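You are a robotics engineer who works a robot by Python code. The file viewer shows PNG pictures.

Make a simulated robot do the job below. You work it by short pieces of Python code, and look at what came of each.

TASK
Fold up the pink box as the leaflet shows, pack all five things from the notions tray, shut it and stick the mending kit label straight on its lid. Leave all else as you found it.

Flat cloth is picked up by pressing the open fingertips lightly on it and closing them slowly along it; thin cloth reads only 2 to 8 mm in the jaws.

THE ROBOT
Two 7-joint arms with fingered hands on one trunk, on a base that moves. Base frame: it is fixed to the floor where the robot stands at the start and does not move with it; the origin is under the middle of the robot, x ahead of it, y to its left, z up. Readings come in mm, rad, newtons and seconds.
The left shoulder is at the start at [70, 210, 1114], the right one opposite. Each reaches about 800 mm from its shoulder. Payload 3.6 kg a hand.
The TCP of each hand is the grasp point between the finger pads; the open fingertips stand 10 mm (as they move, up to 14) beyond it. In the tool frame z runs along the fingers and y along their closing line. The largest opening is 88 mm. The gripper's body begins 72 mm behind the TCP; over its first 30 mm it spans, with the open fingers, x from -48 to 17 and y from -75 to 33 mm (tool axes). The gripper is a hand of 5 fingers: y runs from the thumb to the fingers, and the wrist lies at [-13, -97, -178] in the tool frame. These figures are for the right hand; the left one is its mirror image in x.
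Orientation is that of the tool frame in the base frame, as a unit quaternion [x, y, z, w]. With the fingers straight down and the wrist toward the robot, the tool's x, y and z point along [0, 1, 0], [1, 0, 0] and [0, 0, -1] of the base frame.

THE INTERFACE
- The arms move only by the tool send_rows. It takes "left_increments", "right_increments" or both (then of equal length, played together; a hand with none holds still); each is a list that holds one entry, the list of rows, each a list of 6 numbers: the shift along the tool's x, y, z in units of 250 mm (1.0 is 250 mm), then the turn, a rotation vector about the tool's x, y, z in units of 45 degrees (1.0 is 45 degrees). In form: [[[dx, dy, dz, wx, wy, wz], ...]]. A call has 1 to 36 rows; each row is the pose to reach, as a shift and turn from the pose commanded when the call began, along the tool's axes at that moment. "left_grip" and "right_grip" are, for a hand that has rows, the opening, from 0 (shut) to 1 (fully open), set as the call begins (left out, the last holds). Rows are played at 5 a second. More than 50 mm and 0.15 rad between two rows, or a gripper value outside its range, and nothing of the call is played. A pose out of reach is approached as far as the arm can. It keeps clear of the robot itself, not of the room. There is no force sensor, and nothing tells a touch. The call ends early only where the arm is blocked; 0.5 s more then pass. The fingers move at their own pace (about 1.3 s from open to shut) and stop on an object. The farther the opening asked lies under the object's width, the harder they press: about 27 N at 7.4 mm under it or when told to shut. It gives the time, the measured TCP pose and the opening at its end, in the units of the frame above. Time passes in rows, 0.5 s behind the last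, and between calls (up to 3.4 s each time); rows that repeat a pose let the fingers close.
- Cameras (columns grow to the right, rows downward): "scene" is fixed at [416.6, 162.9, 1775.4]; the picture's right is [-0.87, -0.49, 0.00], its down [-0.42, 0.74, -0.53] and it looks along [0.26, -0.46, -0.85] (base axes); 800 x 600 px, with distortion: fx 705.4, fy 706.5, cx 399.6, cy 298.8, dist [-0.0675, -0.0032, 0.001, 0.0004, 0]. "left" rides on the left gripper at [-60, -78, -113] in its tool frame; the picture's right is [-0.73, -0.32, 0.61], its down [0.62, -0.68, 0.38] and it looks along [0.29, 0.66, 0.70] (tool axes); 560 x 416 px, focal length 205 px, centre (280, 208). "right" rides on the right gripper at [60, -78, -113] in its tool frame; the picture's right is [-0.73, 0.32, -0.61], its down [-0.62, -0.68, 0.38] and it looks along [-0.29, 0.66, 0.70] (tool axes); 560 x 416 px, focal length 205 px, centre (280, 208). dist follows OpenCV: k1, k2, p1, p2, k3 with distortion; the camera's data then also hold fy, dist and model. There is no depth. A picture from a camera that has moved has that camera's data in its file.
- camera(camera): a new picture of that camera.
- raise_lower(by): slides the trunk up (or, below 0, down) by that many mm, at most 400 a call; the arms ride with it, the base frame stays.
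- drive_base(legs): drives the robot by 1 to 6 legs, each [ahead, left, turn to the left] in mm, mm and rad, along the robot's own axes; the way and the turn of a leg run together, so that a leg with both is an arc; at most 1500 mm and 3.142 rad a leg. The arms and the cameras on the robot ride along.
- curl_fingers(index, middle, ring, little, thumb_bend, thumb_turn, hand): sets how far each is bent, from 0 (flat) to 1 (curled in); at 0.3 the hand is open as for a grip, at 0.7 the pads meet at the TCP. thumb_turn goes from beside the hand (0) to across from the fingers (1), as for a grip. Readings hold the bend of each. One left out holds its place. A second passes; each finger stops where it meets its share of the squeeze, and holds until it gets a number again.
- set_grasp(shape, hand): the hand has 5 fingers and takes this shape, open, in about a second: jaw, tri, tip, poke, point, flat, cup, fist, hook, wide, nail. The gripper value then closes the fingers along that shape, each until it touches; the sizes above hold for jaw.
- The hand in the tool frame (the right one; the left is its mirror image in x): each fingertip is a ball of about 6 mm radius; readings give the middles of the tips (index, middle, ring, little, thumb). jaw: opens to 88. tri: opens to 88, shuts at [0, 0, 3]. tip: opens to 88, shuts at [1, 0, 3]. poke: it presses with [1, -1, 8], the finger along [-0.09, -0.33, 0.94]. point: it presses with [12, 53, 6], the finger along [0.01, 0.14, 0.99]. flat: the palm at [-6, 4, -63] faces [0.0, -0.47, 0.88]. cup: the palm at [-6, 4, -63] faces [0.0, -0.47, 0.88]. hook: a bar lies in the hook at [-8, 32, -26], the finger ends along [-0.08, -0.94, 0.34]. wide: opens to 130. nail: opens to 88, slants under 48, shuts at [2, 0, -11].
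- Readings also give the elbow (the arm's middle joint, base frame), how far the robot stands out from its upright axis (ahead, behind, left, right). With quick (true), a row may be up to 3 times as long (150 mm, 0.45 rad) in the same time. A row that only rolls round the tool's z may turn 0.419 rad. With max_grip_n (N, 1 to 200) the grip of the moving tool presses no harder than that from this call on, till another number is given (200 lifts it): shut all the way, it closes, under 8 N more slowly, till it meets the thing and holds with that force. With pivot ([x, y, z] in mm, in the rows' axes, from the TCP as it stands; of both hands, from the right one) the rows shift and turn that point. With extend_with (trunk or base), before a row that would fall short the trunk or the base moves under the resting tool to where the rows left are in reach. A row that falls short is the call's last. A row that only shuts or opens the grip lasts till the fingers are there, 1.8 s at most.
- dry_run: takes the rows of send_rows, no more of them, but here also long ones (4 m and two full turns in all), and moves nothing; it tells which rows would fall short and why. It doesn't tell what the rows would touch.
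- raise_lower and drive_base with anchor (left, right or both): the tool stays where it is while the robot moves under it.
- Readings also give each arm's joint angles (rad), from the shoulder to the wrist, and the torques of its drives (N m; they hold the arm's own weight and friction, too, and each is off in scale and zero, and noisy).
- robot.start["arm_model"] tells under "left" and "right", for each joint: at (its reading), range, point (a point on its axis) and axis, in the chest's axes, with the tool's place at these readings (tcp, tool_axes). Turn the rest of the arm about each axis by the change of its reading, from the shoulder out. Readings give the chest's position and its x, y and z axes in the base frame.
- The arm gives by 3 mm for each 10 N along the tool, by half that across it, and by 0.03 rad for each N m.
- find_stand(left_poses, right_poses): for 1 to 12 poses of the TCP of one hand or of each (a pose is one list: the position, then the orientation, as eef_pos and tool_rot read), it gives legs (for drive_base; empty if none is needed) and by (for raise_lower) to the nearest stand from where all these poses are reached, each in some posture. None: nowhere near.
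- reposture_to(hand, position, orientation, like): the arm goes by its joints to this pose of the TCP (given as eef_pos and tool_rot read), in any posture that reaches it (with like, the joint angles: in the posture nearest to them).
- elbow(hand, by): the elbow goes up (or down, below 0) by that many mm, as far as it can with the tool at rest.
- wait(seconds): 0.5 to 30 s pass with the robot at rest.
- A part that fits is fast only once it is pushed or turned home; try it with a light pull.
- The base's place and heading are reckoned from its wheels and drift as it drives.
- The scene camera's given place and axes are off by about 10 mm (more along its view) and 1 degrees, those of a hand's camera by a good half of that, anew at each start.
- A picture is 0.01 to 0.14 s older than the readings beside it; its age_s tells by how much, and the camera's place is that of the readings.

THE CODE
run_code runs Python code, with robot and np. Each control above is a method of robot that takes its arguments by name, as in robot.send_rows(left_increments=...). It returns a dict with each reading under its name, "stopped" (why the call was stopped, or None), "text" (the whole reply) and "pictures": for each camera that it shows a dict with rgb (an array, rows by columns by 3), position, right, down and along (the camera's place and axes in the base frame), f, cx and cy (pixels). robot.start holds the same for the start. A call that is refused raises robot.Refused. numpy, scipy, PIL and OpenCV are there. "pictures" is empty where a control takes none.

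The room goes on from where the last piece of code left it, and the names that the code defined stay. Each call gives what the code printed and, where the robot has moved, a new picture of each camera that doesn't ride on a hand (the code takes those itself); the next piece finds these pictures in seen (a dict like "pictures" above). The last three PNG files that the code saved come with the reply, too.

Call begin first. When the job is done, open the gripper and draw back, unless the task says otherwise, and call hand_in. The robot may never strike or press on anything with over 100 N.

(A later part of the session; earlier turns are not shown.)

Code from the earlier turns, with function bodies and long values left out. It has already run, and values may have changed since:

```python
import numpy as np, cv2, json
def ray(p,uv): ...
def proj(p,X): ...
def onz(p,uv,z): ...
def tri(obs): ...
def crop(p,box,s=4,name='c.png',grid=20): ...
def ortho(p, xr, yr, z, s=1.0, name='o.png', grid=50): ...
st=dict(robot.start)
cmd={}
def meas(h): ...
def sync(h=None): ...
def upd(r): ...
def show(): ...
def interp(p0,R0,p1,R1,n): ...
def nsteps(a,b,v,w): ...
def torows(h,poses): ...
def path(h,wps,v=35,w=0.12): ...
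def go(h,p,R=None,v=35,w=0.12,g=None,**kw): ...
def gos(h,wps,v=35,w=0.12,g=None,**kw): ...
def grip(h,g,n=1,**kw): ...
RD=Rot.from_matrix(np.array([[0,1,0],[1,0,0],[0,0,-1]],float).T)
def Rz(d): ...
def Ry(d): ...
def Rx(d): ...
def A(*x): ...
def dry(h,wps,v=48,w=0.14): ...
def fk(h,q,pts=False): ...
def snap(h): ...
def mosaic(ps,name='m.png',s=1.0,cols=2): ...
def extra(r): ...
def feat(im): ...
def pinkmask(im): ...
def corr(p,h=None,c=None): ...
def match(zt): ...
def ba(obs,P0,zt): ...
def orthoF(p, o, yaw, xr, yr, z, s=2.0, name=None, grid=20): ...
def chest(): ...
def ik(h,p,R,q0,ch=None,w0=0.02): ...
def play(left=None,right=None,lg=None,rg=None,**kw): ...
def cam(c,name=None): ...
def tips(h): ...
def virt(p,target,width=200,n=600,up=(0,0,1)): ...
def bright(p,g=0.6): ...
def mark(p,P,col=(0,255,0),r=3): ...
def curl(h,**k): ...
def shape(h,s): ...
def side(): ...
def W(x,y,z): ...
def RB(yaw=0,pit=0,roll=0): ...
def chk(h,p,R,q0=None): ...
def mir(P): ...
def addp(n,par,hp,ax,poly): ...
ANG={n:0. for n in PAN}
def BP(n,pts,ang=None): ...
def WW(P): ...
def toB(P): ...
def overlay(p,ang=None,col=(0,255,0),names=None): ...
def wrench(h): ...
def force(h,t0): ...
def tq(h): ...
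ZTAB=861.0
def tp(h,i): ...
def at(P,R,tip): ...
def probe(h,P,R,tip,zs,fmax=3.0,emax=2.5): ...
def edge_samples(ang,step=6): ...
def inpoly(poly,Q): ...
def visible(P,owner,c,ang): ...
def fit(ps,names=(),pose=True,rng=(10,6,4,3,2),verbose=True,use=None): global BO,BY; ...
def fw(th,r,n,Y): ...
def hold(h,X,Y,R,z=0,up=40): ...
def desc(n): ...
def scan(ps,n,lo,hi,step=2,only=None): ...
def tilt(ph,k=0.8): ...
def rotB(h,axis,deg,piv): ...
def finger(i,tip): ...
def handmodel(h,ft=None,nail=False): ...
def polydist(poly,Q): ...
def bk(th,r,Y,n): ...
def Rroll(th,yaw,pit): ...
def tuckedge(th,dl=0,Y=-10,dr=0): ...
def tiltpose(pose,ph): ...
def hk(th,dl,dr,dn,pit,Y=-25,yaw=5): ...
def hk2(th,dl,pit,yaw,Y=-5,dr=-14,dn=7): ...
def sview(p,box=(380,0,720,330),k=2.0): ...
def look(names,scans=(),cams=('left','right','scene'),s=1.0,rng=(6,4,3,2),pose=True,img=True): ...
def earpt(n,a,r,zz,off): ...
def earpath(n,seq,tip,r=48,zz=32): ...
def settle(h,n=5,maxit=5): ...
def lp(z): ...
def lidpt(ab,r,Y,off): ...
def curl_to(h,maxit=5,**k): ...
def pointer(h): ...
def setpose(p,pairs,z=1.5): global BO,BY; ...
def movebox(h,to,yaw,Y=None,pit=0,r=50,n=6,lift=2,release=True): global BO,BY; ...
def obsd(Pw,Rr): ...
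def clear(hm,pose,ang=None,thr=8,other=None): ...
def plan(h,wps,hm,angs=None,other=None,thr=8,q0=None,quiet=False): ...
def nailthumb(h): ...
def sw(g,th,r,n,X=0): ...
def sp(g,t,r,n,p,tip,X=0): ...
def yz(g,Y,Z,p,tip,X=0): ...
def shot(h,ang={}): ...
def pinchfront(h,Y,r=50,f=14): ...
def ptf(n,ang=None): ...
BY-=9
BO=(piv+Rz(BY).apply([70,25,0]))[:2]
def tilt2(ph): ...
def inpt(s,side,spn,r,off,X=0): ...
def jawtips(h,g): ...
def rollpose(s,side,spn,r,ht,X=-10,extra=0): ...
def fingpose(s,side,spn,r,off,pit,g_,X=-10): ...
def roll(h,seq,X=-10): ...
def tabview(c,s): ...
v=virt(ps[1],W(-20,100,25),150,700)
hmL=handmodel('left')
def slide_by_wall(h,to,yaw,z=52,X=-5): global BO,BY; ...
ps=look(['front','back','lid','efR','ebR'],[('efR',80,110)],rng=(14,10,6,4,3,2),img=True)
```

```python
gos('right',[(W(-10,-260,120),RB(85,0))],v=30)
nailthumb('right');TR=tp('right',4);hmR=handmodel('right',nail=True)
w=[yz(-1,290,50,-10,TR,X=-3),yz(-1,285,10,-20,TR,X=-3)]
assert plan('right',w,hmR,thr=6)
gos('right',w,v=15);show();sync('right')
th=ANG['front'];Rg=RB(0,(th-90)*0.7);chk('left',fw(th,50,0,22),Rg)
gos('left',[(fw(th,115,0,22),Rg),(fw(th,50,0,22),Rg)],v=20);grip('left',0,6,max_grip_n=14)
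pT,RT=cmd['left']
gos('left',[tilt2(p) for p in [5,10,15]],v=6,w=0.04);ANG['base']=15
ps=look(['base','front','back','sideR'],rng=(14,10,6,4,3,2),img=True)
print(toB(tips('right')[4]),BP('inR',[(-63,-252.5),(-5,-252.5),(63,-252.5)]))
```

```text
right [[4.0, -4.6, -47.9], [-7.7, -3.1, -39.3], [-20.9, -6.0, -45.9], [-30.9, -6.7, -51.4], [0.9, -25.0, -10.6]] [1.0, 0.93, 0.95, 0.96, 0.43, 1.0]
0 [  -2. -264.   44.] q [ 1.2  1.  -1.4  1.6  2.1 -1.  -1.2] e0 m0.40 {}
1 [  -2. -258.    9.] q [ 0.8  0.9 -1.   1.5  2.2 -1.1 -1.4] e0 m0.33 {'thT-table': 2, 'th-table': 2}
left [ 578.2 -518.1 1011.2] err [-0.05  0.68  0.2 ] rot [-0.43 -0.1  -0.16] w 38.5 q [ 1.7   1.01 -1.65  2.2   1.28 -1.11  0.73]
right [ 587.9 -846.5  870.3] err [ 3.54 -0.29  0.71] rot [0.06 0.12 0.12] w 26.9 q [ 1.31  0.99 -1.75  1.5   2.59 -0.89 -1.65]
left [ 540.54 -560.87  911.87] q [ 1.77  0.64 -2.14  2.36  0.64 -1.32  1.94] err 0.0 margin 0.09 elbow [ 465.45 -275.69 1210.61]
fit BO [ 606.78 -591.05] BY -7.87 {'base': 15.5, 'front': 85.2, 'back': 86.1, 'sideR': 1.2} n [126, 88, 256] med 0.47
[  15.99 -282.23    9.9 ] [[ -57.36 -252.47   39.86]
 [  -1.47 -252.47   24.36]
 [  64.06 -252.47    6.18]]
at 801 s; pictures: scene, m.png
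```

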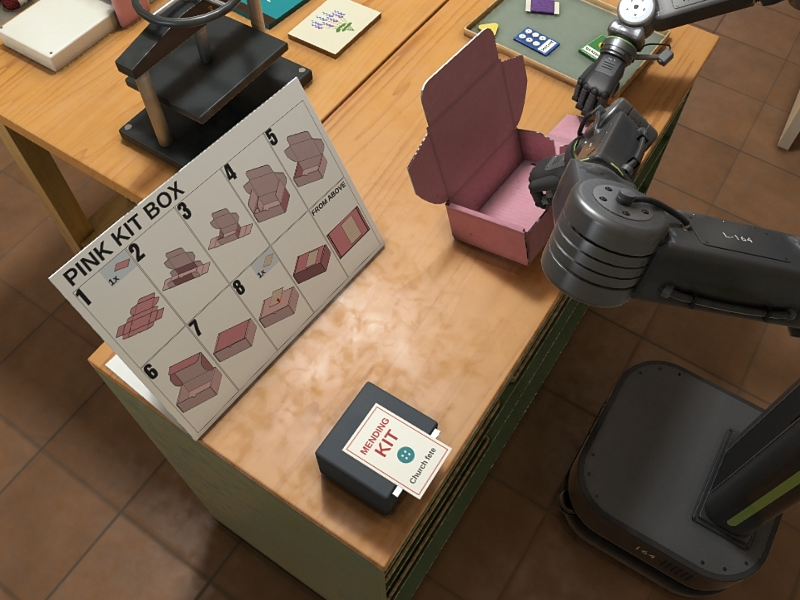

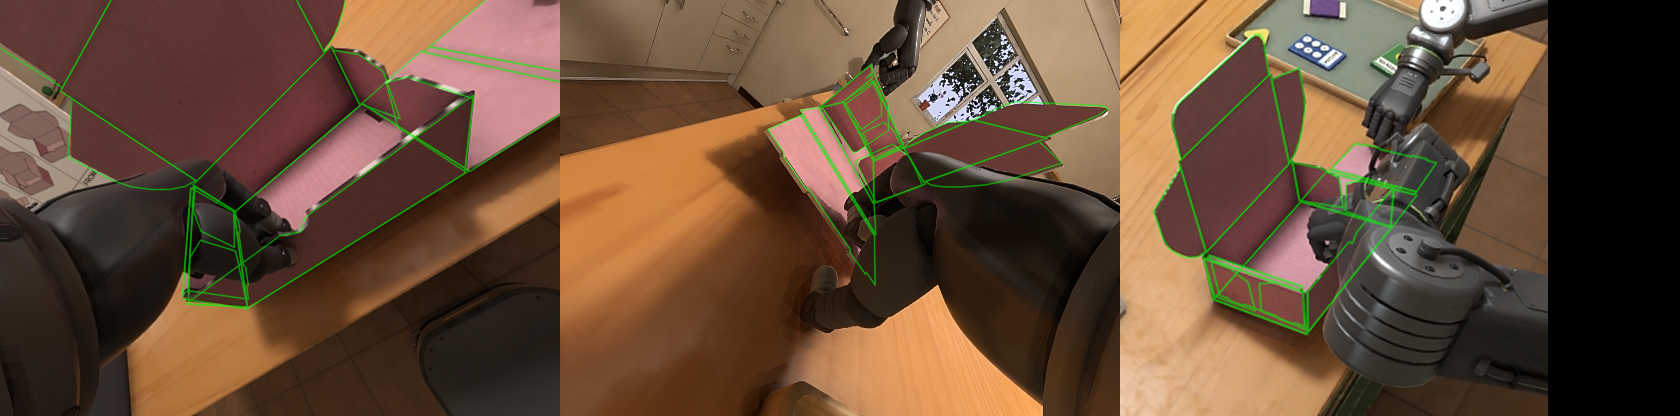

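```python
w=[yz(-1,282,9,-20,TR,X=-3),yz(-1,262,9,-20,TR,X=-3),yz(-1,240,8.5,-20,TR,X=-3)]
assert plan('right',w,hmR,thr=6)
gos('right',w,v=6)
pT,RT=cmd['left']
gos('left',[tilt2(p) for p in [-5,-10,-15]],v=5,w=0.04);ANG['base']=0
grip('left',0.45,4,max_grip_n=200);go('left',cmd['left'][0]+A(0,0,75),v=20)
gos('left',[(W(-30,48,130),RB(-50,0))],v=25);shape('left','jaw');grip('left',0.75,4);settle('left');hmL=handmodel('left')
ANG.update(sideR=4,spR=2)
ps=look(['front','back','sideR','spR'],rng=(10,6,4,3,2),img=False)
print(clear(hmL,(W(-8,46,11),RB(-84,-0.5))))
gos('left',[(W(-8,46,115),RB(-84,-0.5))],v=25)
hold('left',-8,46,RB(-84,-0.5),z=1,up=60)
ps=look(['front','back','sideR','spR'],img=True);print(toB(tips('right')[4]))
```

```text
0 [  -2. -255.    8.] q [ 0.8  1.  -1.1  1.6  2.2 -1.  -1.4] e0 m0.44 {'thT-table': 1, 'th-table': 1}
1 [  -2. -235.    8.] q [ 0.8  1.  -1.   1.6  2.1 -1.  -1.3] e0 m0.42 {'mid-inR': 6, 'idx-inR': 5, 'idxT-inR': 5, 'midT-inR': 6, 'thT-table': 1, 'th-table': 1}
2 [  -2. -213.    7.] q [ 0.8  0.9 -1.   1.6  2.  -1.  -1.2] e0 m0.44 {'midT-inR': 6, 'mid-inR': 6, 'th-inR': 0, 'idx-inR': 5, 'idxT-inR': 5, 'thT-table': 1, 'th-table': 1}
fit BO [ 607.02 -589.22] BY -8.11 {'front': 84.4, 'back': 86.1, 'sideR': 7.1, 'spR': -0.5} n [153, 79, 171] med 0.50
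{'thT-base': 0, 'ringT-base': 4, 'idxT-base': -1, 'midT-base': 0, 'thT-efL': 5, 'th-efL': 5, 'thT-sideL': 7, 'th-sideL': 7, 'thB-spL': 8, 'thT-inL': 1, 'thB-inL': 7, 'th-inL': 1, 'thT-table': 2, 'ringT-table': 6, 'idxT-table': 2, 'midT-table': 2}
fit BO [ 607.27 -589.84] BY -8.23 {'front': 85.7, 'back': 86.5, 'sideR': 6.1, 'spR': 1.6} n [105, 91, 228] med 0.48
[  -3.02 -242.72    8.1 ]
at 821 s; pictures: scene, m.png
```

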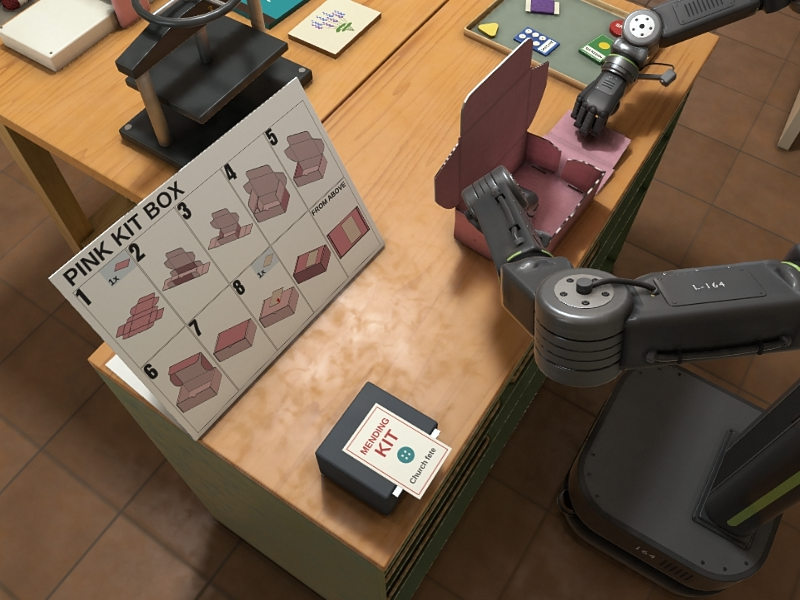

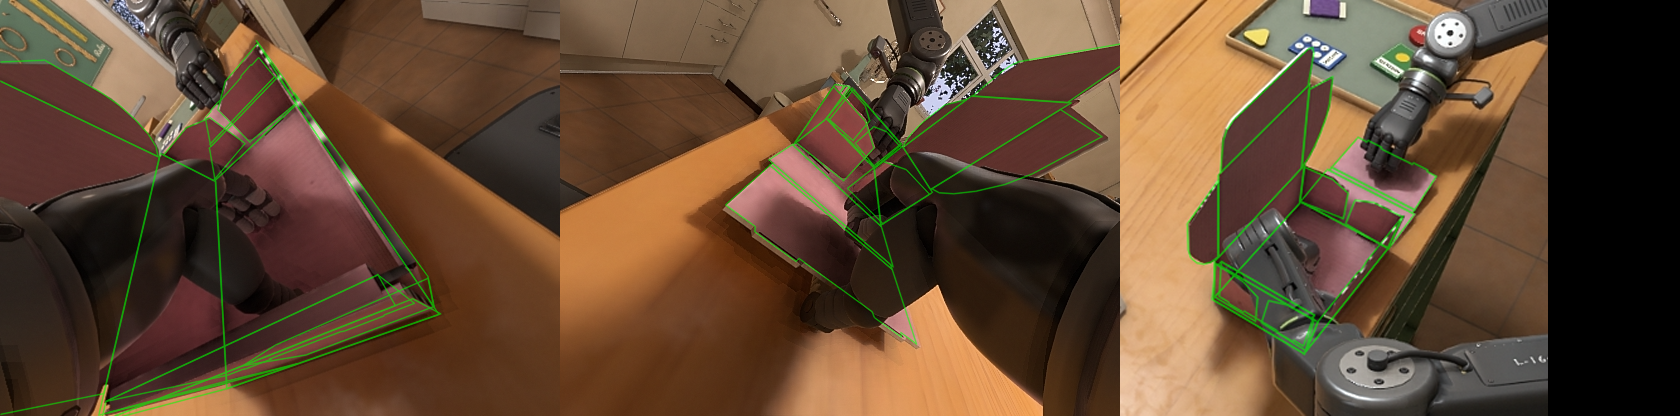

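```python
seq=[(7,3,-20),(15,6,-18),(28,8,-14),(40,10,-8),(50,11,-2),(60,11,0),(75,11,0),(90,12,0),(91,22,0),(91,32,0),(91,42,-4),(91,50,-6)]
w=[at(inpt('R',a,b_,55,8.3,-8),RB(86,p),TR) for a,b_,p in seq]
assert plan('right',w,hmR,[{'sideR':a,'spR':b_} for a,b_,p in seq],(hmL,meas('left')),thr=4)
gos('right',w[:5],v=7,w=0.05);ANG.update(sideR=50,spR=10)
ps=look(['sideR','spR'],rng=(14,10,6,4,3,2),img=False)
assert ANG['sideR']>35
gos('right',w[5:9],v=7,w=0.05);ANG.update(sideR=90,spR=22)
ps=look(['sideR','spR','front','back'],rng=(10,6,4,3,2),img=True)
```

```text
0 [  -5. -213.   14.] q [ 0.9  1.  -1.2  1.7  2.1 -0.8 -1.2] e0 m0.62 {'thT-inR': 0, 'th-inR': 2}
1 [  -5. -208.   37.] q [ 0.9  1.  -1.1  1.8  2.  -0.9 -1. ] e0 m0.55 {'thT-inR': 0}
2 [  -5. -195.   67.] q [ 1.   1.  -1.1  1.8  1.9 -0.9 -0.8] e0 m0.50 {'thT-inR': 0}
3 [  -5. -175.   89.] q [ 1.1  0.9 -1.2  1.9  1.8 -1.  -0.6] e0 m0.43 {'thT-inR': 0}
4 [  -5. -156.  102.] q [ 1.3  0.8 -1.4  1.9  1.7 -1.  -0.5] e0 m0.40 {'thT-inR': 0}
5 [  -5. -137.  112.] q [ 1.4  0.8 -1.4  1.8  1.7 -1.  -0.4] e0 m0.40 {'thT-inR': 0}
6 [  -5. -103.  122.] q [ 1.5  0.7 -1.5  1.8  1.7 -1.  -0.4] e0 m0.41 {'thT-inR': 0}
7 [ -5. -67. 122.] q [ 1.5  0.6 -1.5  1.8  1.7 -1.  -0.3] e0 m0.44 {'thT-inR': 0}
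8 [ -5. -46. 113.] q [ 1.5  0.5 -1.5  1.7  1.7 -1.  -0.3] e0 m0.46 {'thT-inR': 0}
9 [ -5. -32.  98.] q [ 1.5  0.5 -1.5  1.7  1.6 -0.9 -0.3] e0 m0.49 {'thT-inR': 0}
10 [ -5. -23.  81.] q [ 1.4  0.5 -1.5  1.7  1.6 -0.9 -0.3] e0 m0.56 {'thT-inR': 0}
11 [ -5. -20.  66.] q [ 1.3  0.5 -1.5  1.7  1.6 -0.8 -0.3] e0 m0.60 {'thT-inR': 0, 'th-inR': 1, 'mid-OTHER': -4, 'idx-OTHER': -1}
fit BO [ 607.   -591.04] BY -7.98 {'sideR': 49.9, 'spR': 11.9} n [155, 119, 236] med 0.48
fit BO [ 610.37 -590.37] BY -8.24 {'sideR': 87.6, 'spR': 25.9, 'front': 83.4, 'back': 87.2} n [93, 86, 124] med 0.48
at 831 s; pictures: scene, m.png
```

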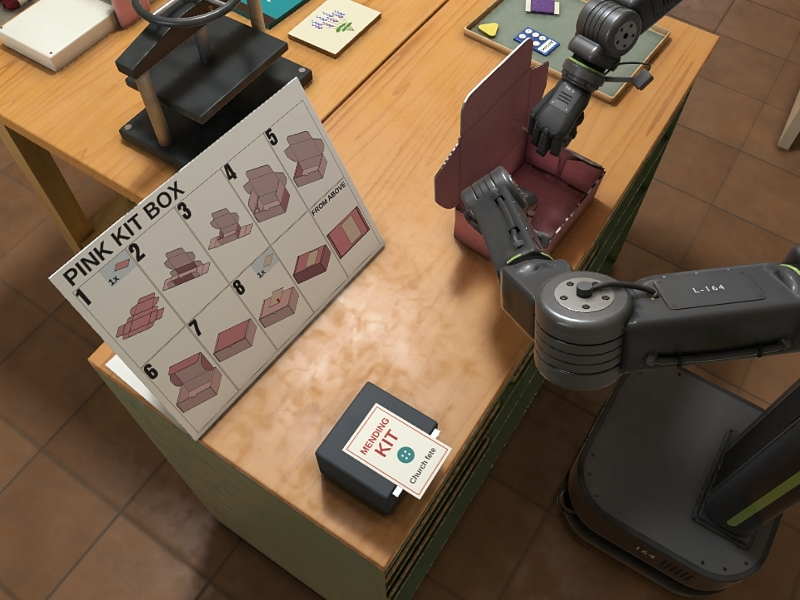

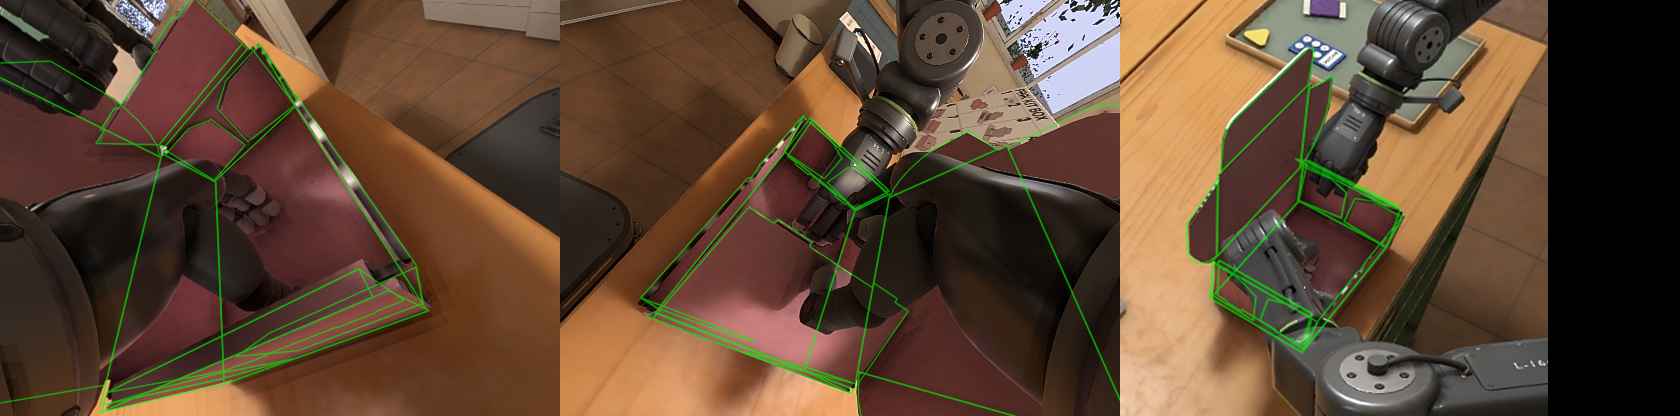

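```python
BO=A(608,-590.5);BY=-8.15
w=[at(inpt('R',91,b_,55,8.3,-8),RB(86,p),TR) for b_,p in [(32,0),(40,-4),(47,-8)]]
gos('right',w,v=6,w=0.05)
rel=[at(inpt('R',a,b_,54,o,-8),RB(86,p),TR) for a,b_,o,p in [(88,40,8.3,-4),(80,33,8.3,0),(70,27,10,0),(60,23,16,0)]]
gos('right',rel+[(rel[-1][0]+A(0,-55,40),rel[-1][1])],v=10)
shape('right','jaw');grip('right',0.64,6,max_grip_n=200);settle('right');hmR=handmodel('right')
ANG.update(sideR=65,spR=24)
ps=look(['sideR','spR','front','back'],[('sideR',50,90),('spR',10,45)],rng=(10,6,4,3,2),img=True)
a0,b0=ANG['sideR'],ANG['spR']
seq1=[(a0,b0,25),(a0,b0,7),(78,27,7),(90,30,7),(91,38,7),(91,45,7),(91,50,7)]
w1=[fingpose('R',a,b_,45,o,-13,0.64) for a,b_,o in seq1]
print(plan('right',w1,hmR,[{'sideR':a,'spR':b_} for a,b_,o in seq1],(hmL,meas('left')),thr=3))
```

```text
scan sideR 64.0 score 10.5 median 5.7
scan spR 24.0 score 9.0 median 4.3
fit BO [ 606.39 -590.  ] BY -7.87 {'sideR': 62.3, 'spR': 26.6, 'front': 85.4, 'back': 86.2} n [108, 104, 213] med 0.47
0 [ -10. -178.  118.] q [ 1.3  1.  -1.4  1.8  2.  -0.9 -0.9] e0 m0.52 {}
1 [ -10. -162.  110.] q [ 1.3  0.9 -1.4  1.8  2.  -0.9 -0.8] e0 m0.51 {'ringT-inR': 1, 'idxT-inR': 0, 'midT-inR': 0}
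2 [ -10. -130.  111.] q [ 1.3  0.8 -1.3  1.8  1.9 -0.9 -0.7] e0 m0.53 {'ringT-inR': 2, 'idxT-inR': 1, 'midT-inR': 0}
3 [ -10. -103.  102.] q [ 1.3  0.8 -1.4  1.8  1.8 -0.9 -0.7] e0 m0.55 {'ringT-inR': 2, 'idxT-inR': 1, 'midT-inR': 0}
4 [-10. -94.  90.] q [ 1.2  0.7 -1.4  1.8  1.8 -0.9 -0.6] e0 m0.56 {'ringT-inR': 3, 'idxT-inR': 1, 'midT-inR': 0}
5 [-10. -91.  79.] q [ 1.2  0.7 -1.3  1.8  1.8 -0.8 -0.7] e0 m0.57 {'ringT-inR': 3, 'idxT-inR': 1, 'midT-inR': 0}
6 [-10. -90.  70.] q [ 1.2  0.7 -1.3  1.8  1.8 -0.8 -0.7] e0 m0.57 {'ringT-inR': 3, 'idxT-inR': 1, 'midT-inR': 0}
True
at 842 s; pictures: scene, m.png
```

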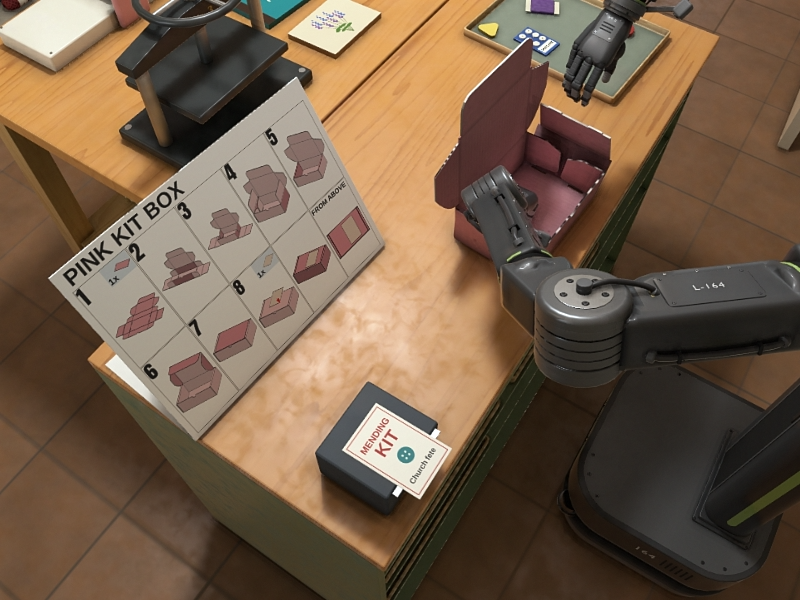

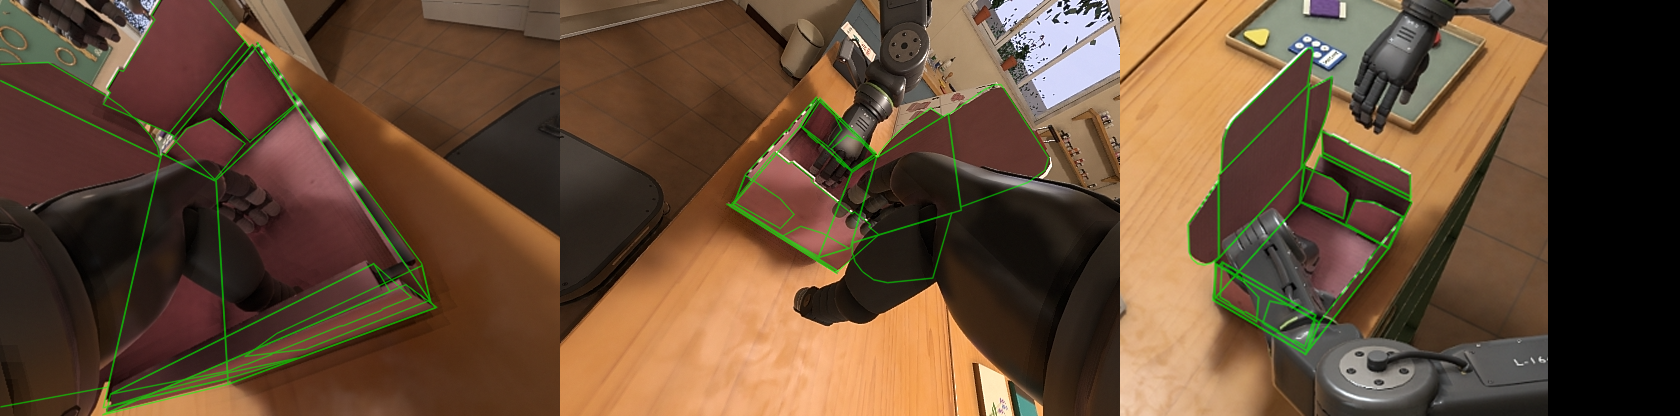

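```python
gos('right',w1[:1],v=20);gos('right',w1[1:],v=7)
seq2r=[(50,45,55),(56,44,54),(62,43,51),(68,43,48),(74,42,45),(80,41,41),(85,40,38),(89,39,36)]
roll('right',seq2r[:4]);ims=[];tabview('left','R');print(toB(tips('right'))[[0,1,4]])
roll('right',seq2r[4:]);tabview('left','R');print(toB(tips('right'))[[0,1,4]])
grip('right',0,6,max_grip_n=200);grip('right',0,8);grip('right',0,4);tabview('left','R');T=toB(tips('right'));print(T,st['right_grip_width']);show()
mosaic(ims,cols=3)
```

```text
[[ -15.33  -68.56   48.85]
 [  -1.32  -65.7    48.92]
 [ -11.37 -116.88   49.4 ]]
[[ -19.07  -87.24   37.28]
 [  -0.08  -86.74   38.1 ]
 [ -10.28 -113.93   41.8 ]]
[[ -15.5   -87.91   36.85]
 [  -1.5   -86.73   37.54]
 [  13.18  -88.87   40.81]
 [  25.23  -87.7    49.9 ]
 [ -11.6  -114.58   42.36]] 15.3
left [ 606.1 -544.2  873.1] err [ 0.51 -1.65 11.1 ] rot [-0.08 -0.35  0.17] w 64.4 q [ 1.54  0.78 -1.95  1.66  2.09 -0.7  -1.  ]
right [ 582.  -687.9  903.2] err [-0.32  3.27  3.92] rot [ 0.42 -0.39 -0.16] w 15.3 q [ 1.8   0.44 -2.17  1.71  1.99 -0.62 -0.51]
at 861 s; pictures: scene, m.png
```

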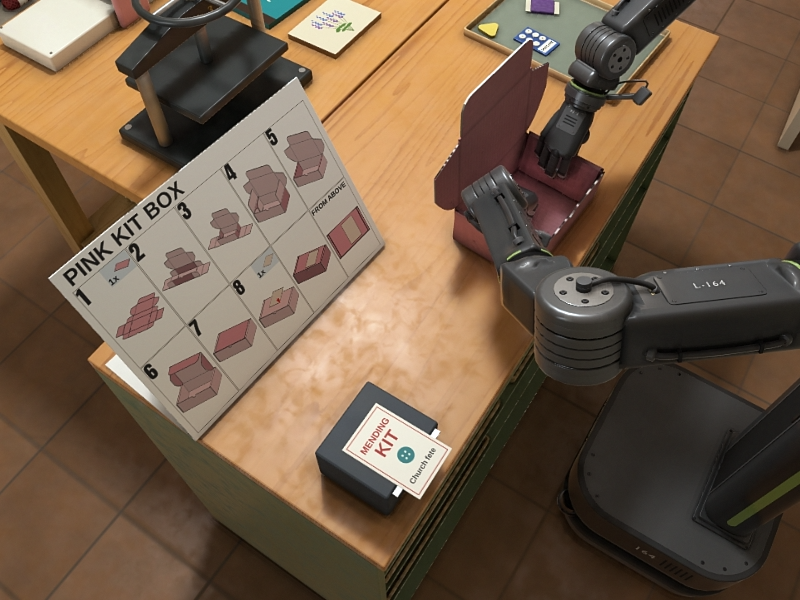

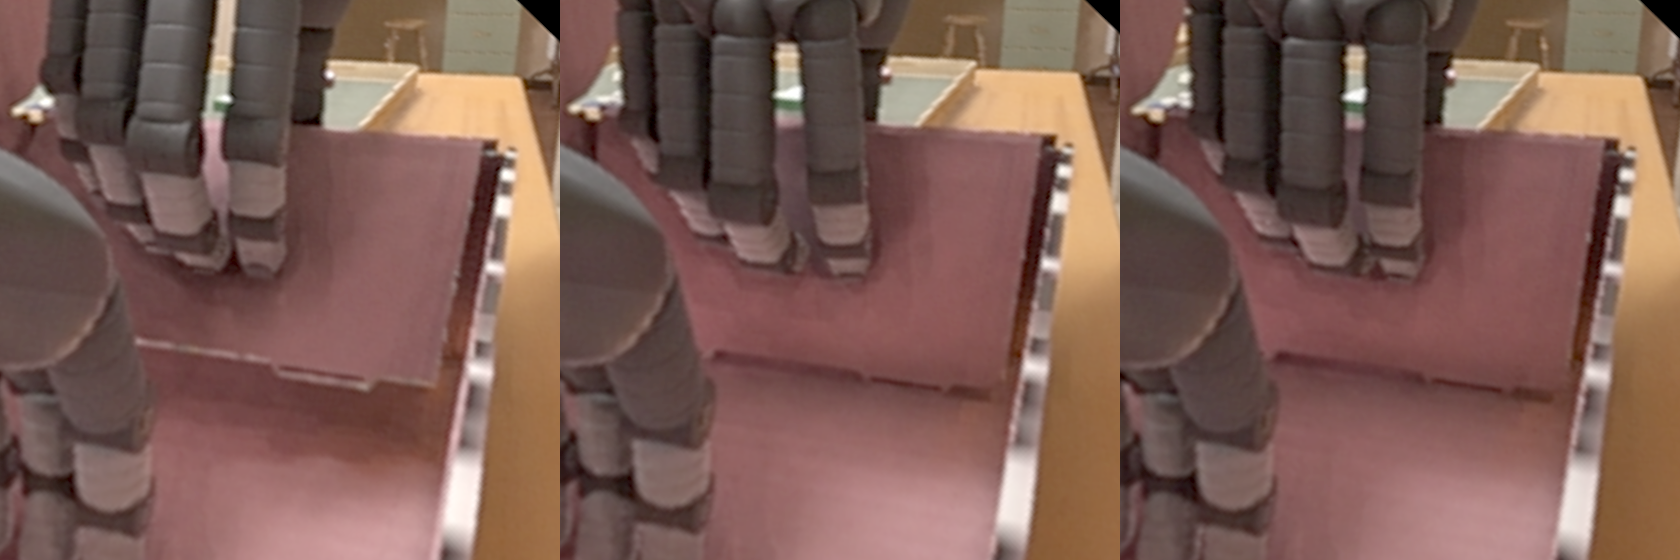

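```python
go('right',cmd['right'][0]+A(0,0,5),v=2,g=0);grip('right',0,8);print(toB(tips('right'))[[0,1,4]],st['right_grip_width'])
ims=[];tabview('left','R')
go('right',cmd['right'][0]+Rz(BY).apply([0,-3,0]),v=1,g=0);grip('right',0,8);print(toB(tips('right'))[[0,1,4]],st['right_grip_width'])
tabview('left','R');show();mosaic(ims)
```

```text
[[ -14.86  -97.36   38.19]
 [  -0.56  -96.71   40.92]
 [  -8.71 -111.73   43.12]] 7.7
[[ -16.99  -99.11   39.08]
 [   0.01  -96.92   41.26]
 [ -11.41 -113.95   43.05]] 6.8
left [ 606.  -543.9  873.2] err [ 0.41 -1.35 11.2 ] rot [-0.31 -0.35 -0.06] w 63.5 q [ 1.54  0.78 -1.95  1.66  2.1  -0.7  -1.01]
right [ 582.1 -692.7  904.4] err [0.19 1.44 0.12] rot [-0.13 -0.11 -0.06] w 6.8 q [ 1.81  0.45 -2.17  1.72  1.98 -0.63 -0.51]
at 867 s; pictures: scene, m.png
```

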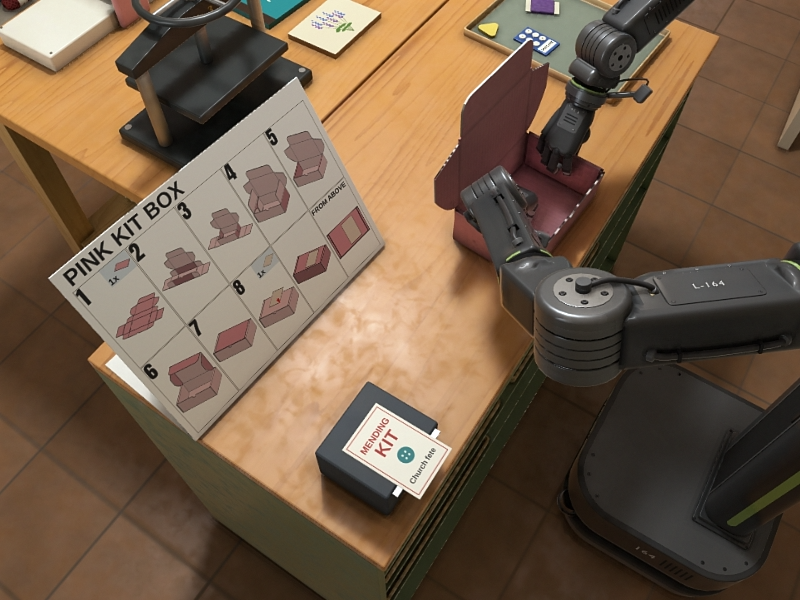

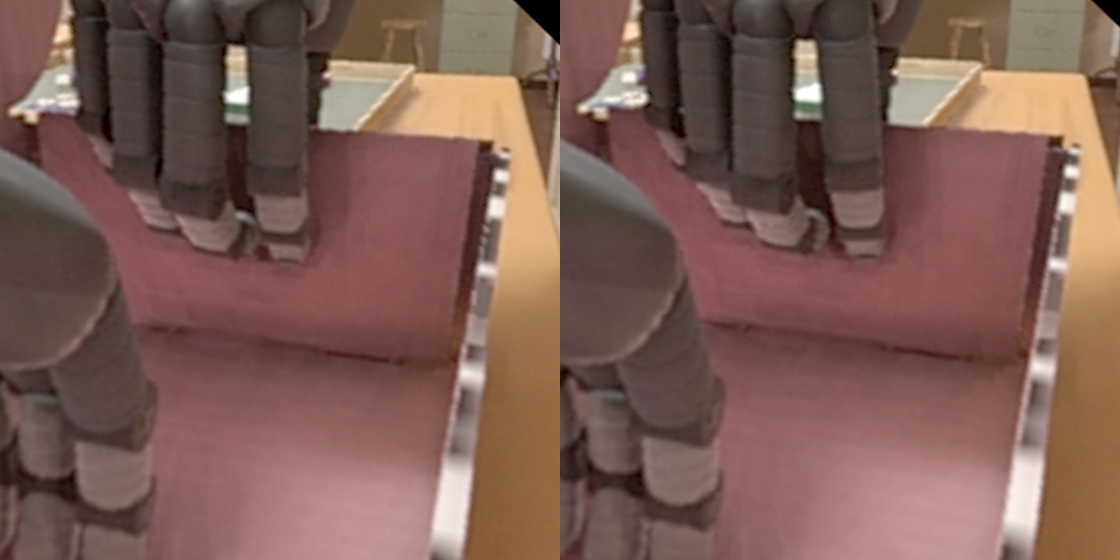

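```python
grip('right',0.3,5);grip('right',0.55,4)
gos('right',[(cmd['right'][0]+A(0,0,75),None),(W(-30,-130,160),RB(50,10))],v=20)
gos('left',[(cmd['left'][0]+A(0,0,25),None),(W(-8,46,115),RB(-84,0)),(W(-30,130,160),RB(-50,10))],v=20)
ANG.update(sideR=90,spR=90,efR=90,ebR=90,efL=90,ebL=90)
ps=look(['front','back','lid','tuck','dustL','dustR'],rng=(6,4,3,2),img=False)
mosaic([bright(virt(ps[0],W(0,-40,30),280,700),.65),bright(virt(ps[1],W(0,40,30),280,700),.65)])
```

```text
fit BO [ 611.77 -586.77] BY -8.04 {'front': 82.7, 'back': 89.6, 'lid': -3.2, 'tuck': 2.6, 'dustL': 1.0, 'dustR': 0.2} n [138, 139, 137] med 0.51
at 876 s; pictures: scene, m.png
```

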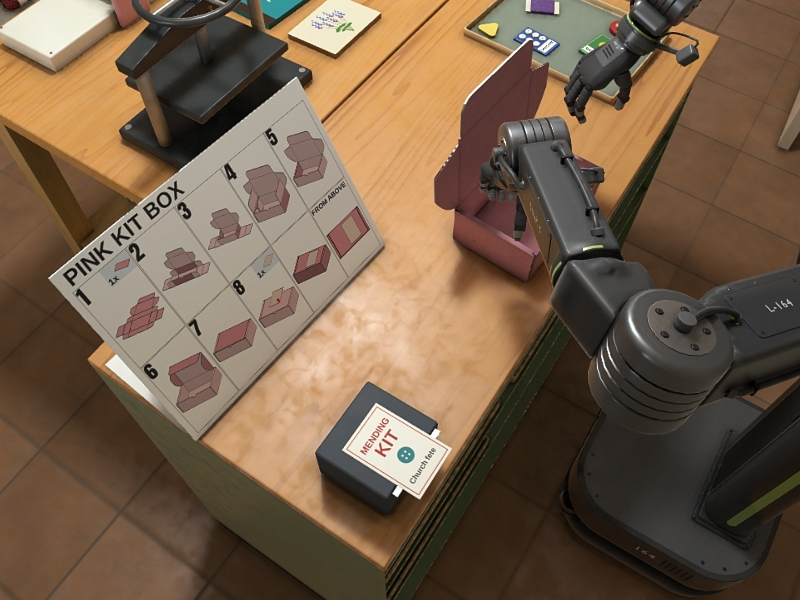

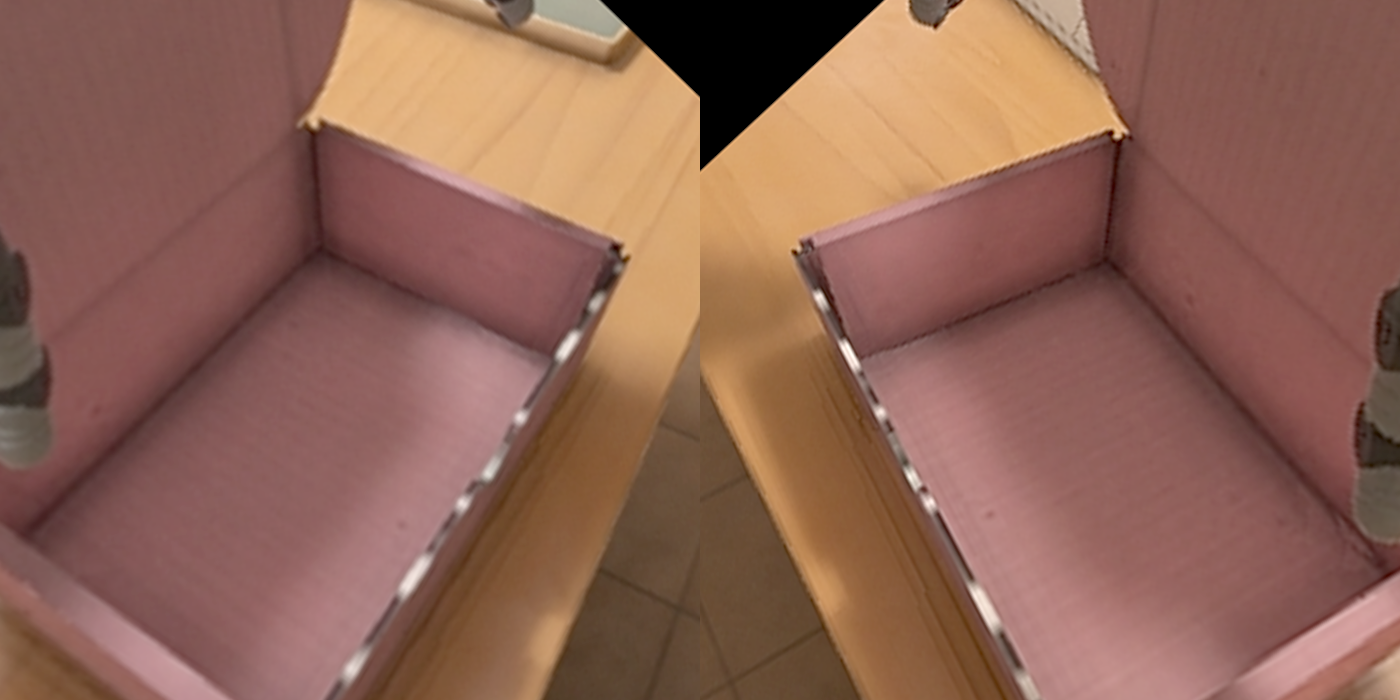

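```python
gos('right',[(A(560,-900,1060),Rz(10)*RD)],v=35)
w=[(A(640,-1180,1020),Rz(-5)*Ry(12)*RD)];assert plan('right',w,hmR)
gos('right',w);upd(robot.wait(seconds=0.5));t1=cam('right')
w=[(A(720,-1130,990),Rz(-35)*Ry(5)*RD)];assert plan('right',w,hmR)
gos('right',w);upd(robot.wait(seconds=0.5));t2=cam('right');ts=cam('scene')
ZF=ZTAB+4
mosaic([ortho(t,(530,930),(-1240,-900),ZF+5,2.2,None) for t in (t1,t2)])
```

```text
0 [ 111. -583.  159.] q [ 1.8  1.2 -1.8  1.1  1.7 -1.2 -0.1] e0 m0.26 {}
0 [ 183. -523.  129.] q [ 1.7  0.9 -1.8  1.1  1.3 -1.1  0.8] e0 m0.33 {}
at 884 s; pictures: scene, m.png
```

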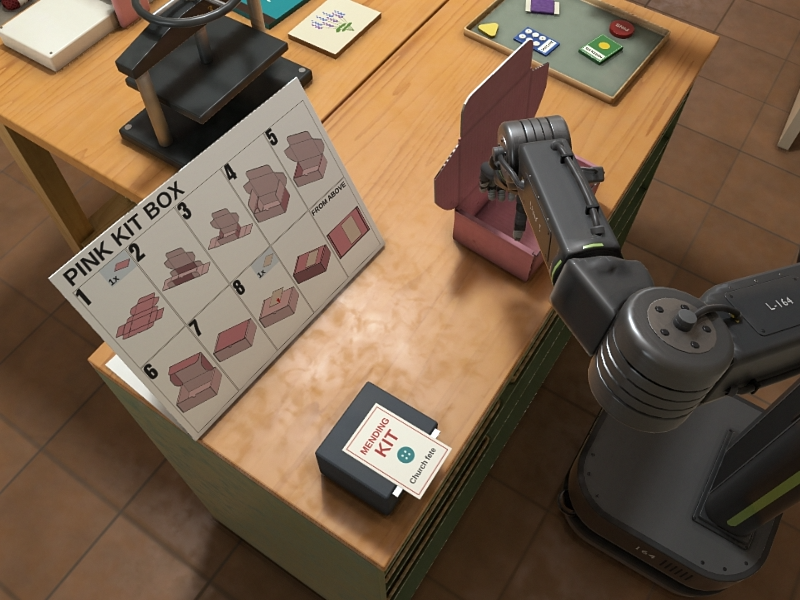

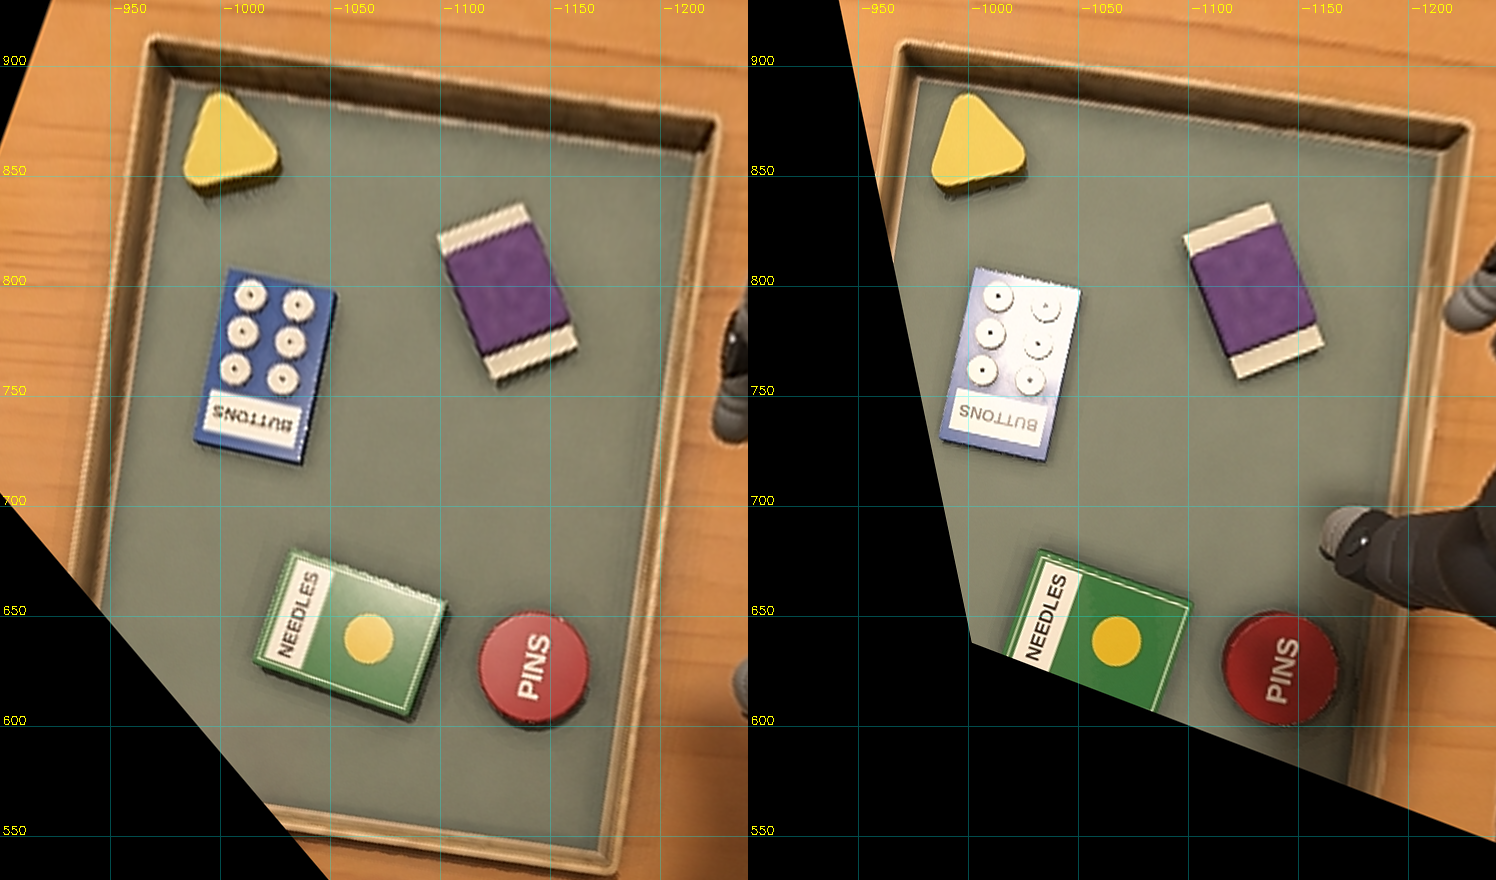

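```python
def sweep(ps,c,half,zs):
    out=[]
    for z in zs:
        ims=[cv2.GaussianBlur(ortho(p,(c[0]-half,c[0]+half),(c[1]-half,c[1]+half),z,1.5,None,0).astype(np.float32),(0,0),1.5) for p in ps]
        v=[(i-i.mean((0,1))).ravel() for i in ims];v=[x/np.linalg.norm(x) for x in v]
        out.append(v[0]@v[1])
    k=int(np.argmax(out));return zs[k],round(float(out[k]),3)
zs=np.arange(858,890,0.5)
for n,c,h in [('chalk',(864,-1004),20),('btn label',(742,-1015),16),('buttons',(778,-1022),20),('thread',(780,-1138),20),('needles',(645,-1055),22),('pins',(627,-1143),18),('corner',(905,-972),12)]:
    print(n,sweep([t1,ts],c,h,zs),sweep([t2,ts],c,h,zs),sweep([t1,t2],c,h,zs))
mosaic([bright(virt(t1,A(x,y,868),110,400),.8) for x,y in [(864,-1004),(764,-1020),(797,-1130),(640,-1095)]],cols=4)
```

```text
chalk (np.float64(870.5), 0.765) (np.float64(871.0), 0.76) (np.float64(870.5), 0.993)
btn label (np.float64(871.5), 0.787) (np.float64(871.0), 0.742) (np.float64(867.5), 0.834)
buttons (np.float64(871.0), 0.713) (np.float64(862.0), 0.375) (np.float64(867.5), 0.281)
thread (np.float64(867.0), 0.861) (np.float64(867.5), 0.828) (np.float64(868.5), 0.983)
needles (np.float64(872.0), 0.822) (np.float64(872.5), 0.927) (np.float64(872.0), 0.846)
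pins (np.float64(873.5), 0.766) (np.float64(874.5), 0.825) (np.float64(873.0), 0.9)
corner (np.float64(876.5), 0.926) (np.float64(876.5), 0.909) (np.float64(877.0), 0.993)
at 884 s; pictures: m.png
```

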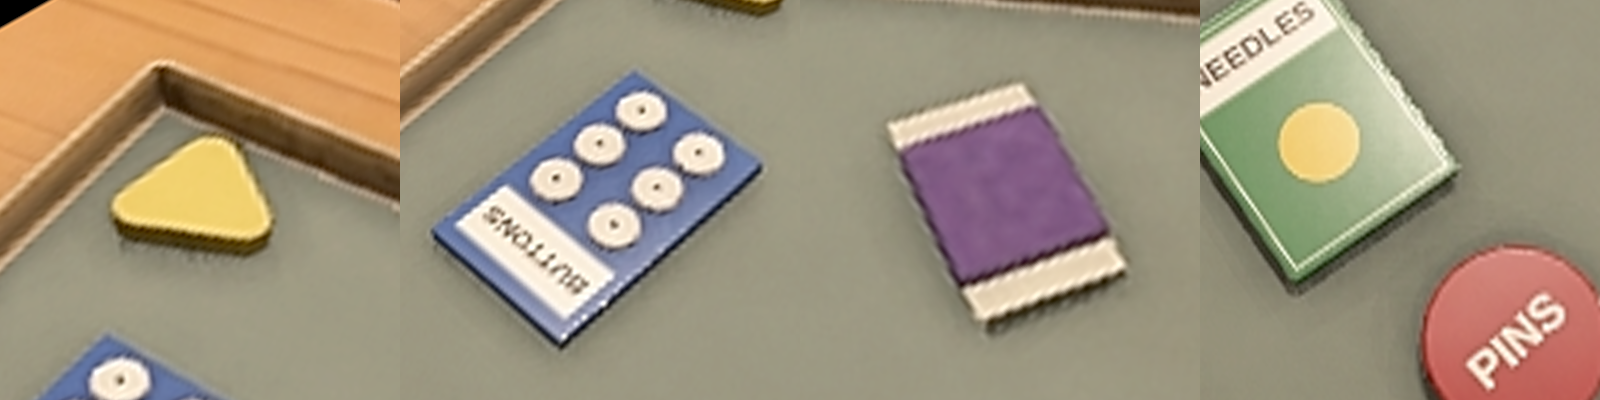

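```python
gos('right',[(A(620,-950,1040),Rz(20)*RD),(W(-10,-130,150),RB(70,5))],v=35)
shape('right','tri');grip('right',0.45,5);settle('right');hmR=handmodel('right')
ps=look(['front','back','lid'],rng=(6,4,3,2),img=False)
slide_by_wall('right',(608,-770),-4)
gos('right',[(W(-30,-150,170),RB(45,5))],v=30)
gos('left',[(A(520,-470,1060),Rz(-20)*RD)],v=30)
r=upd(robot.drive_base(legs=[[0,-190,0],[62,0,0]]));print(r['robot x, y, heading'],r['stopped'],extra(r));sync()
upd(robot.raise_lower(by=-50));sync();show()
ps=look(['front','back','lid'],rng=(14,10,6,4,3,2),img=True)
```

```text
fit BO [ 609.74 -586.92] BY -7.90 {'front': 83.0, 'back': 88.0, 'lid': -1.6} n [123, 139, 136] med 0.51
[161.9, -820.2, -0.07] None []
left [ 569.9 -666.  1011.4] err [0. 0. 0.] rot [0. 0. 0.] w 64.9 q [ 2.29  1.21 -2.11  2.51  1.25 -1.11  1.1 ]
right [  614.8 -1112.1   980.5] err [0. 0. 0.] rot [0. 0. 0.] w 39.3 q [ 1.72  1.27 -1.63  2.    1.67 -1.07 -0.06]
fit BO [ 608.04 -768.31] BY -3.38 {'front': 81.9, 'back': 89.3, 'lid': -3.2} n [111, 21, 159] med 0.51
at 913 s; pictures: scene, m.png
```

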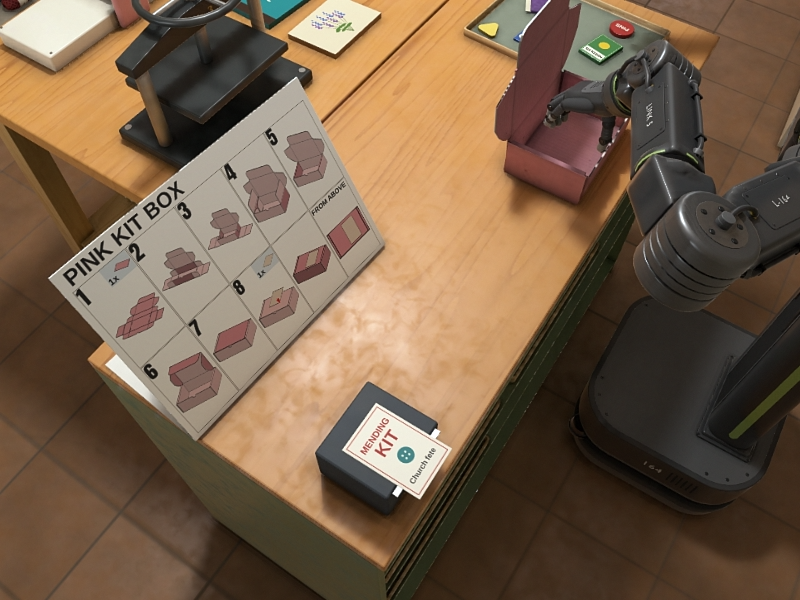

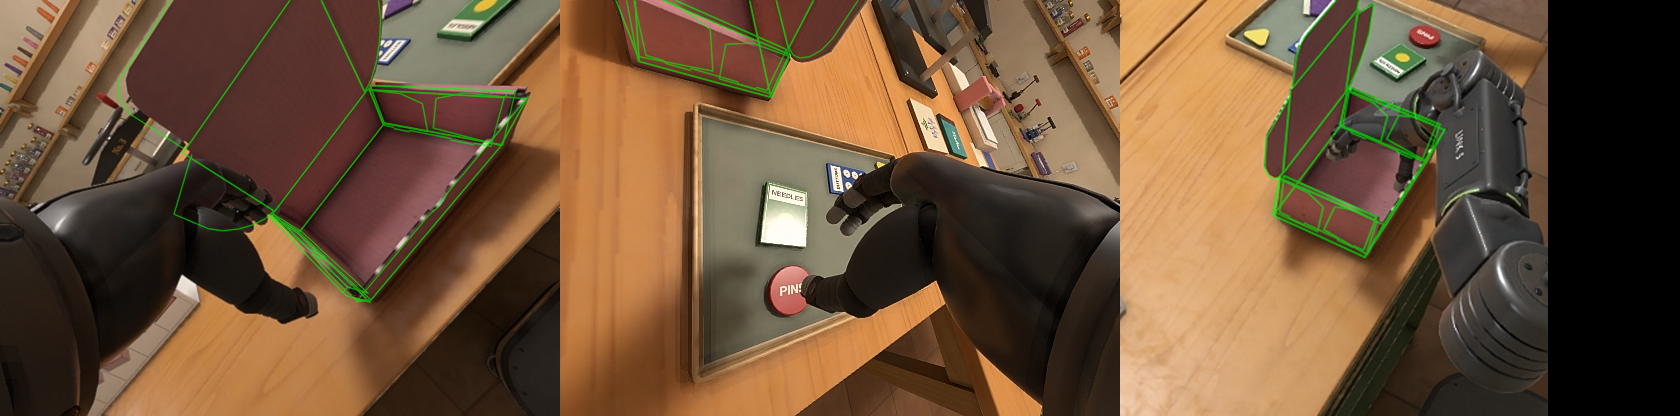

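```python
gos('left',[(A(570,-600,1030),Rz(-40)*Ry(8)*RD)],v=30)
w=[(A(690,-1180,1010),Rz(-5)*Ry(12)*RD)];assert plan('right',w,hmR);gos('right',w);upd(robot.wait(seconds=0.5));t3=cam('right')
def drift(pa,pb,cs,z=870,half=35):
    out=[]
    for c in cs:
        a=ortho(pa,(c[0]-half,c[0]+half),(c[1]-half,c[1]+half),z,2,None,0);b=ortho(pb,(c[0]-half-15,c[0]+half+15),(c[1]-half-15,c[1]+half+15),z,2,None,0)
        res=cv2.matchTemplate(b,a,cv2.TM_CCOEFF_NORMED);_,mx,_,(u,v)=cv2.minMaxLoc(res);out.append((-(v-30)/2,-(u-30)/2,round(mx,2)))
    return out
print(drift(t1,t3,[(864,-1004),(764,-1020),(797,-1130),(645,-1058),(627,-1143)]))
ortho(t3,(530,930),(-1240,-900),870,2.0,'m.png');
```

```text
0 [ 106. -406.  149.] q [ 2.   1.1 -1.9  1.6  1.5 -1.2  0.6] e0 m0.18 {}
[(0.5, -4.0, 0.98), (0.5, -3.5, 0.95), (0.0, -3.5, 0.98), (-0.5, -2.5, 0.83), (-1.0, -3.0, 0.87)]
at 917 s; pictures: scene, m.png
```

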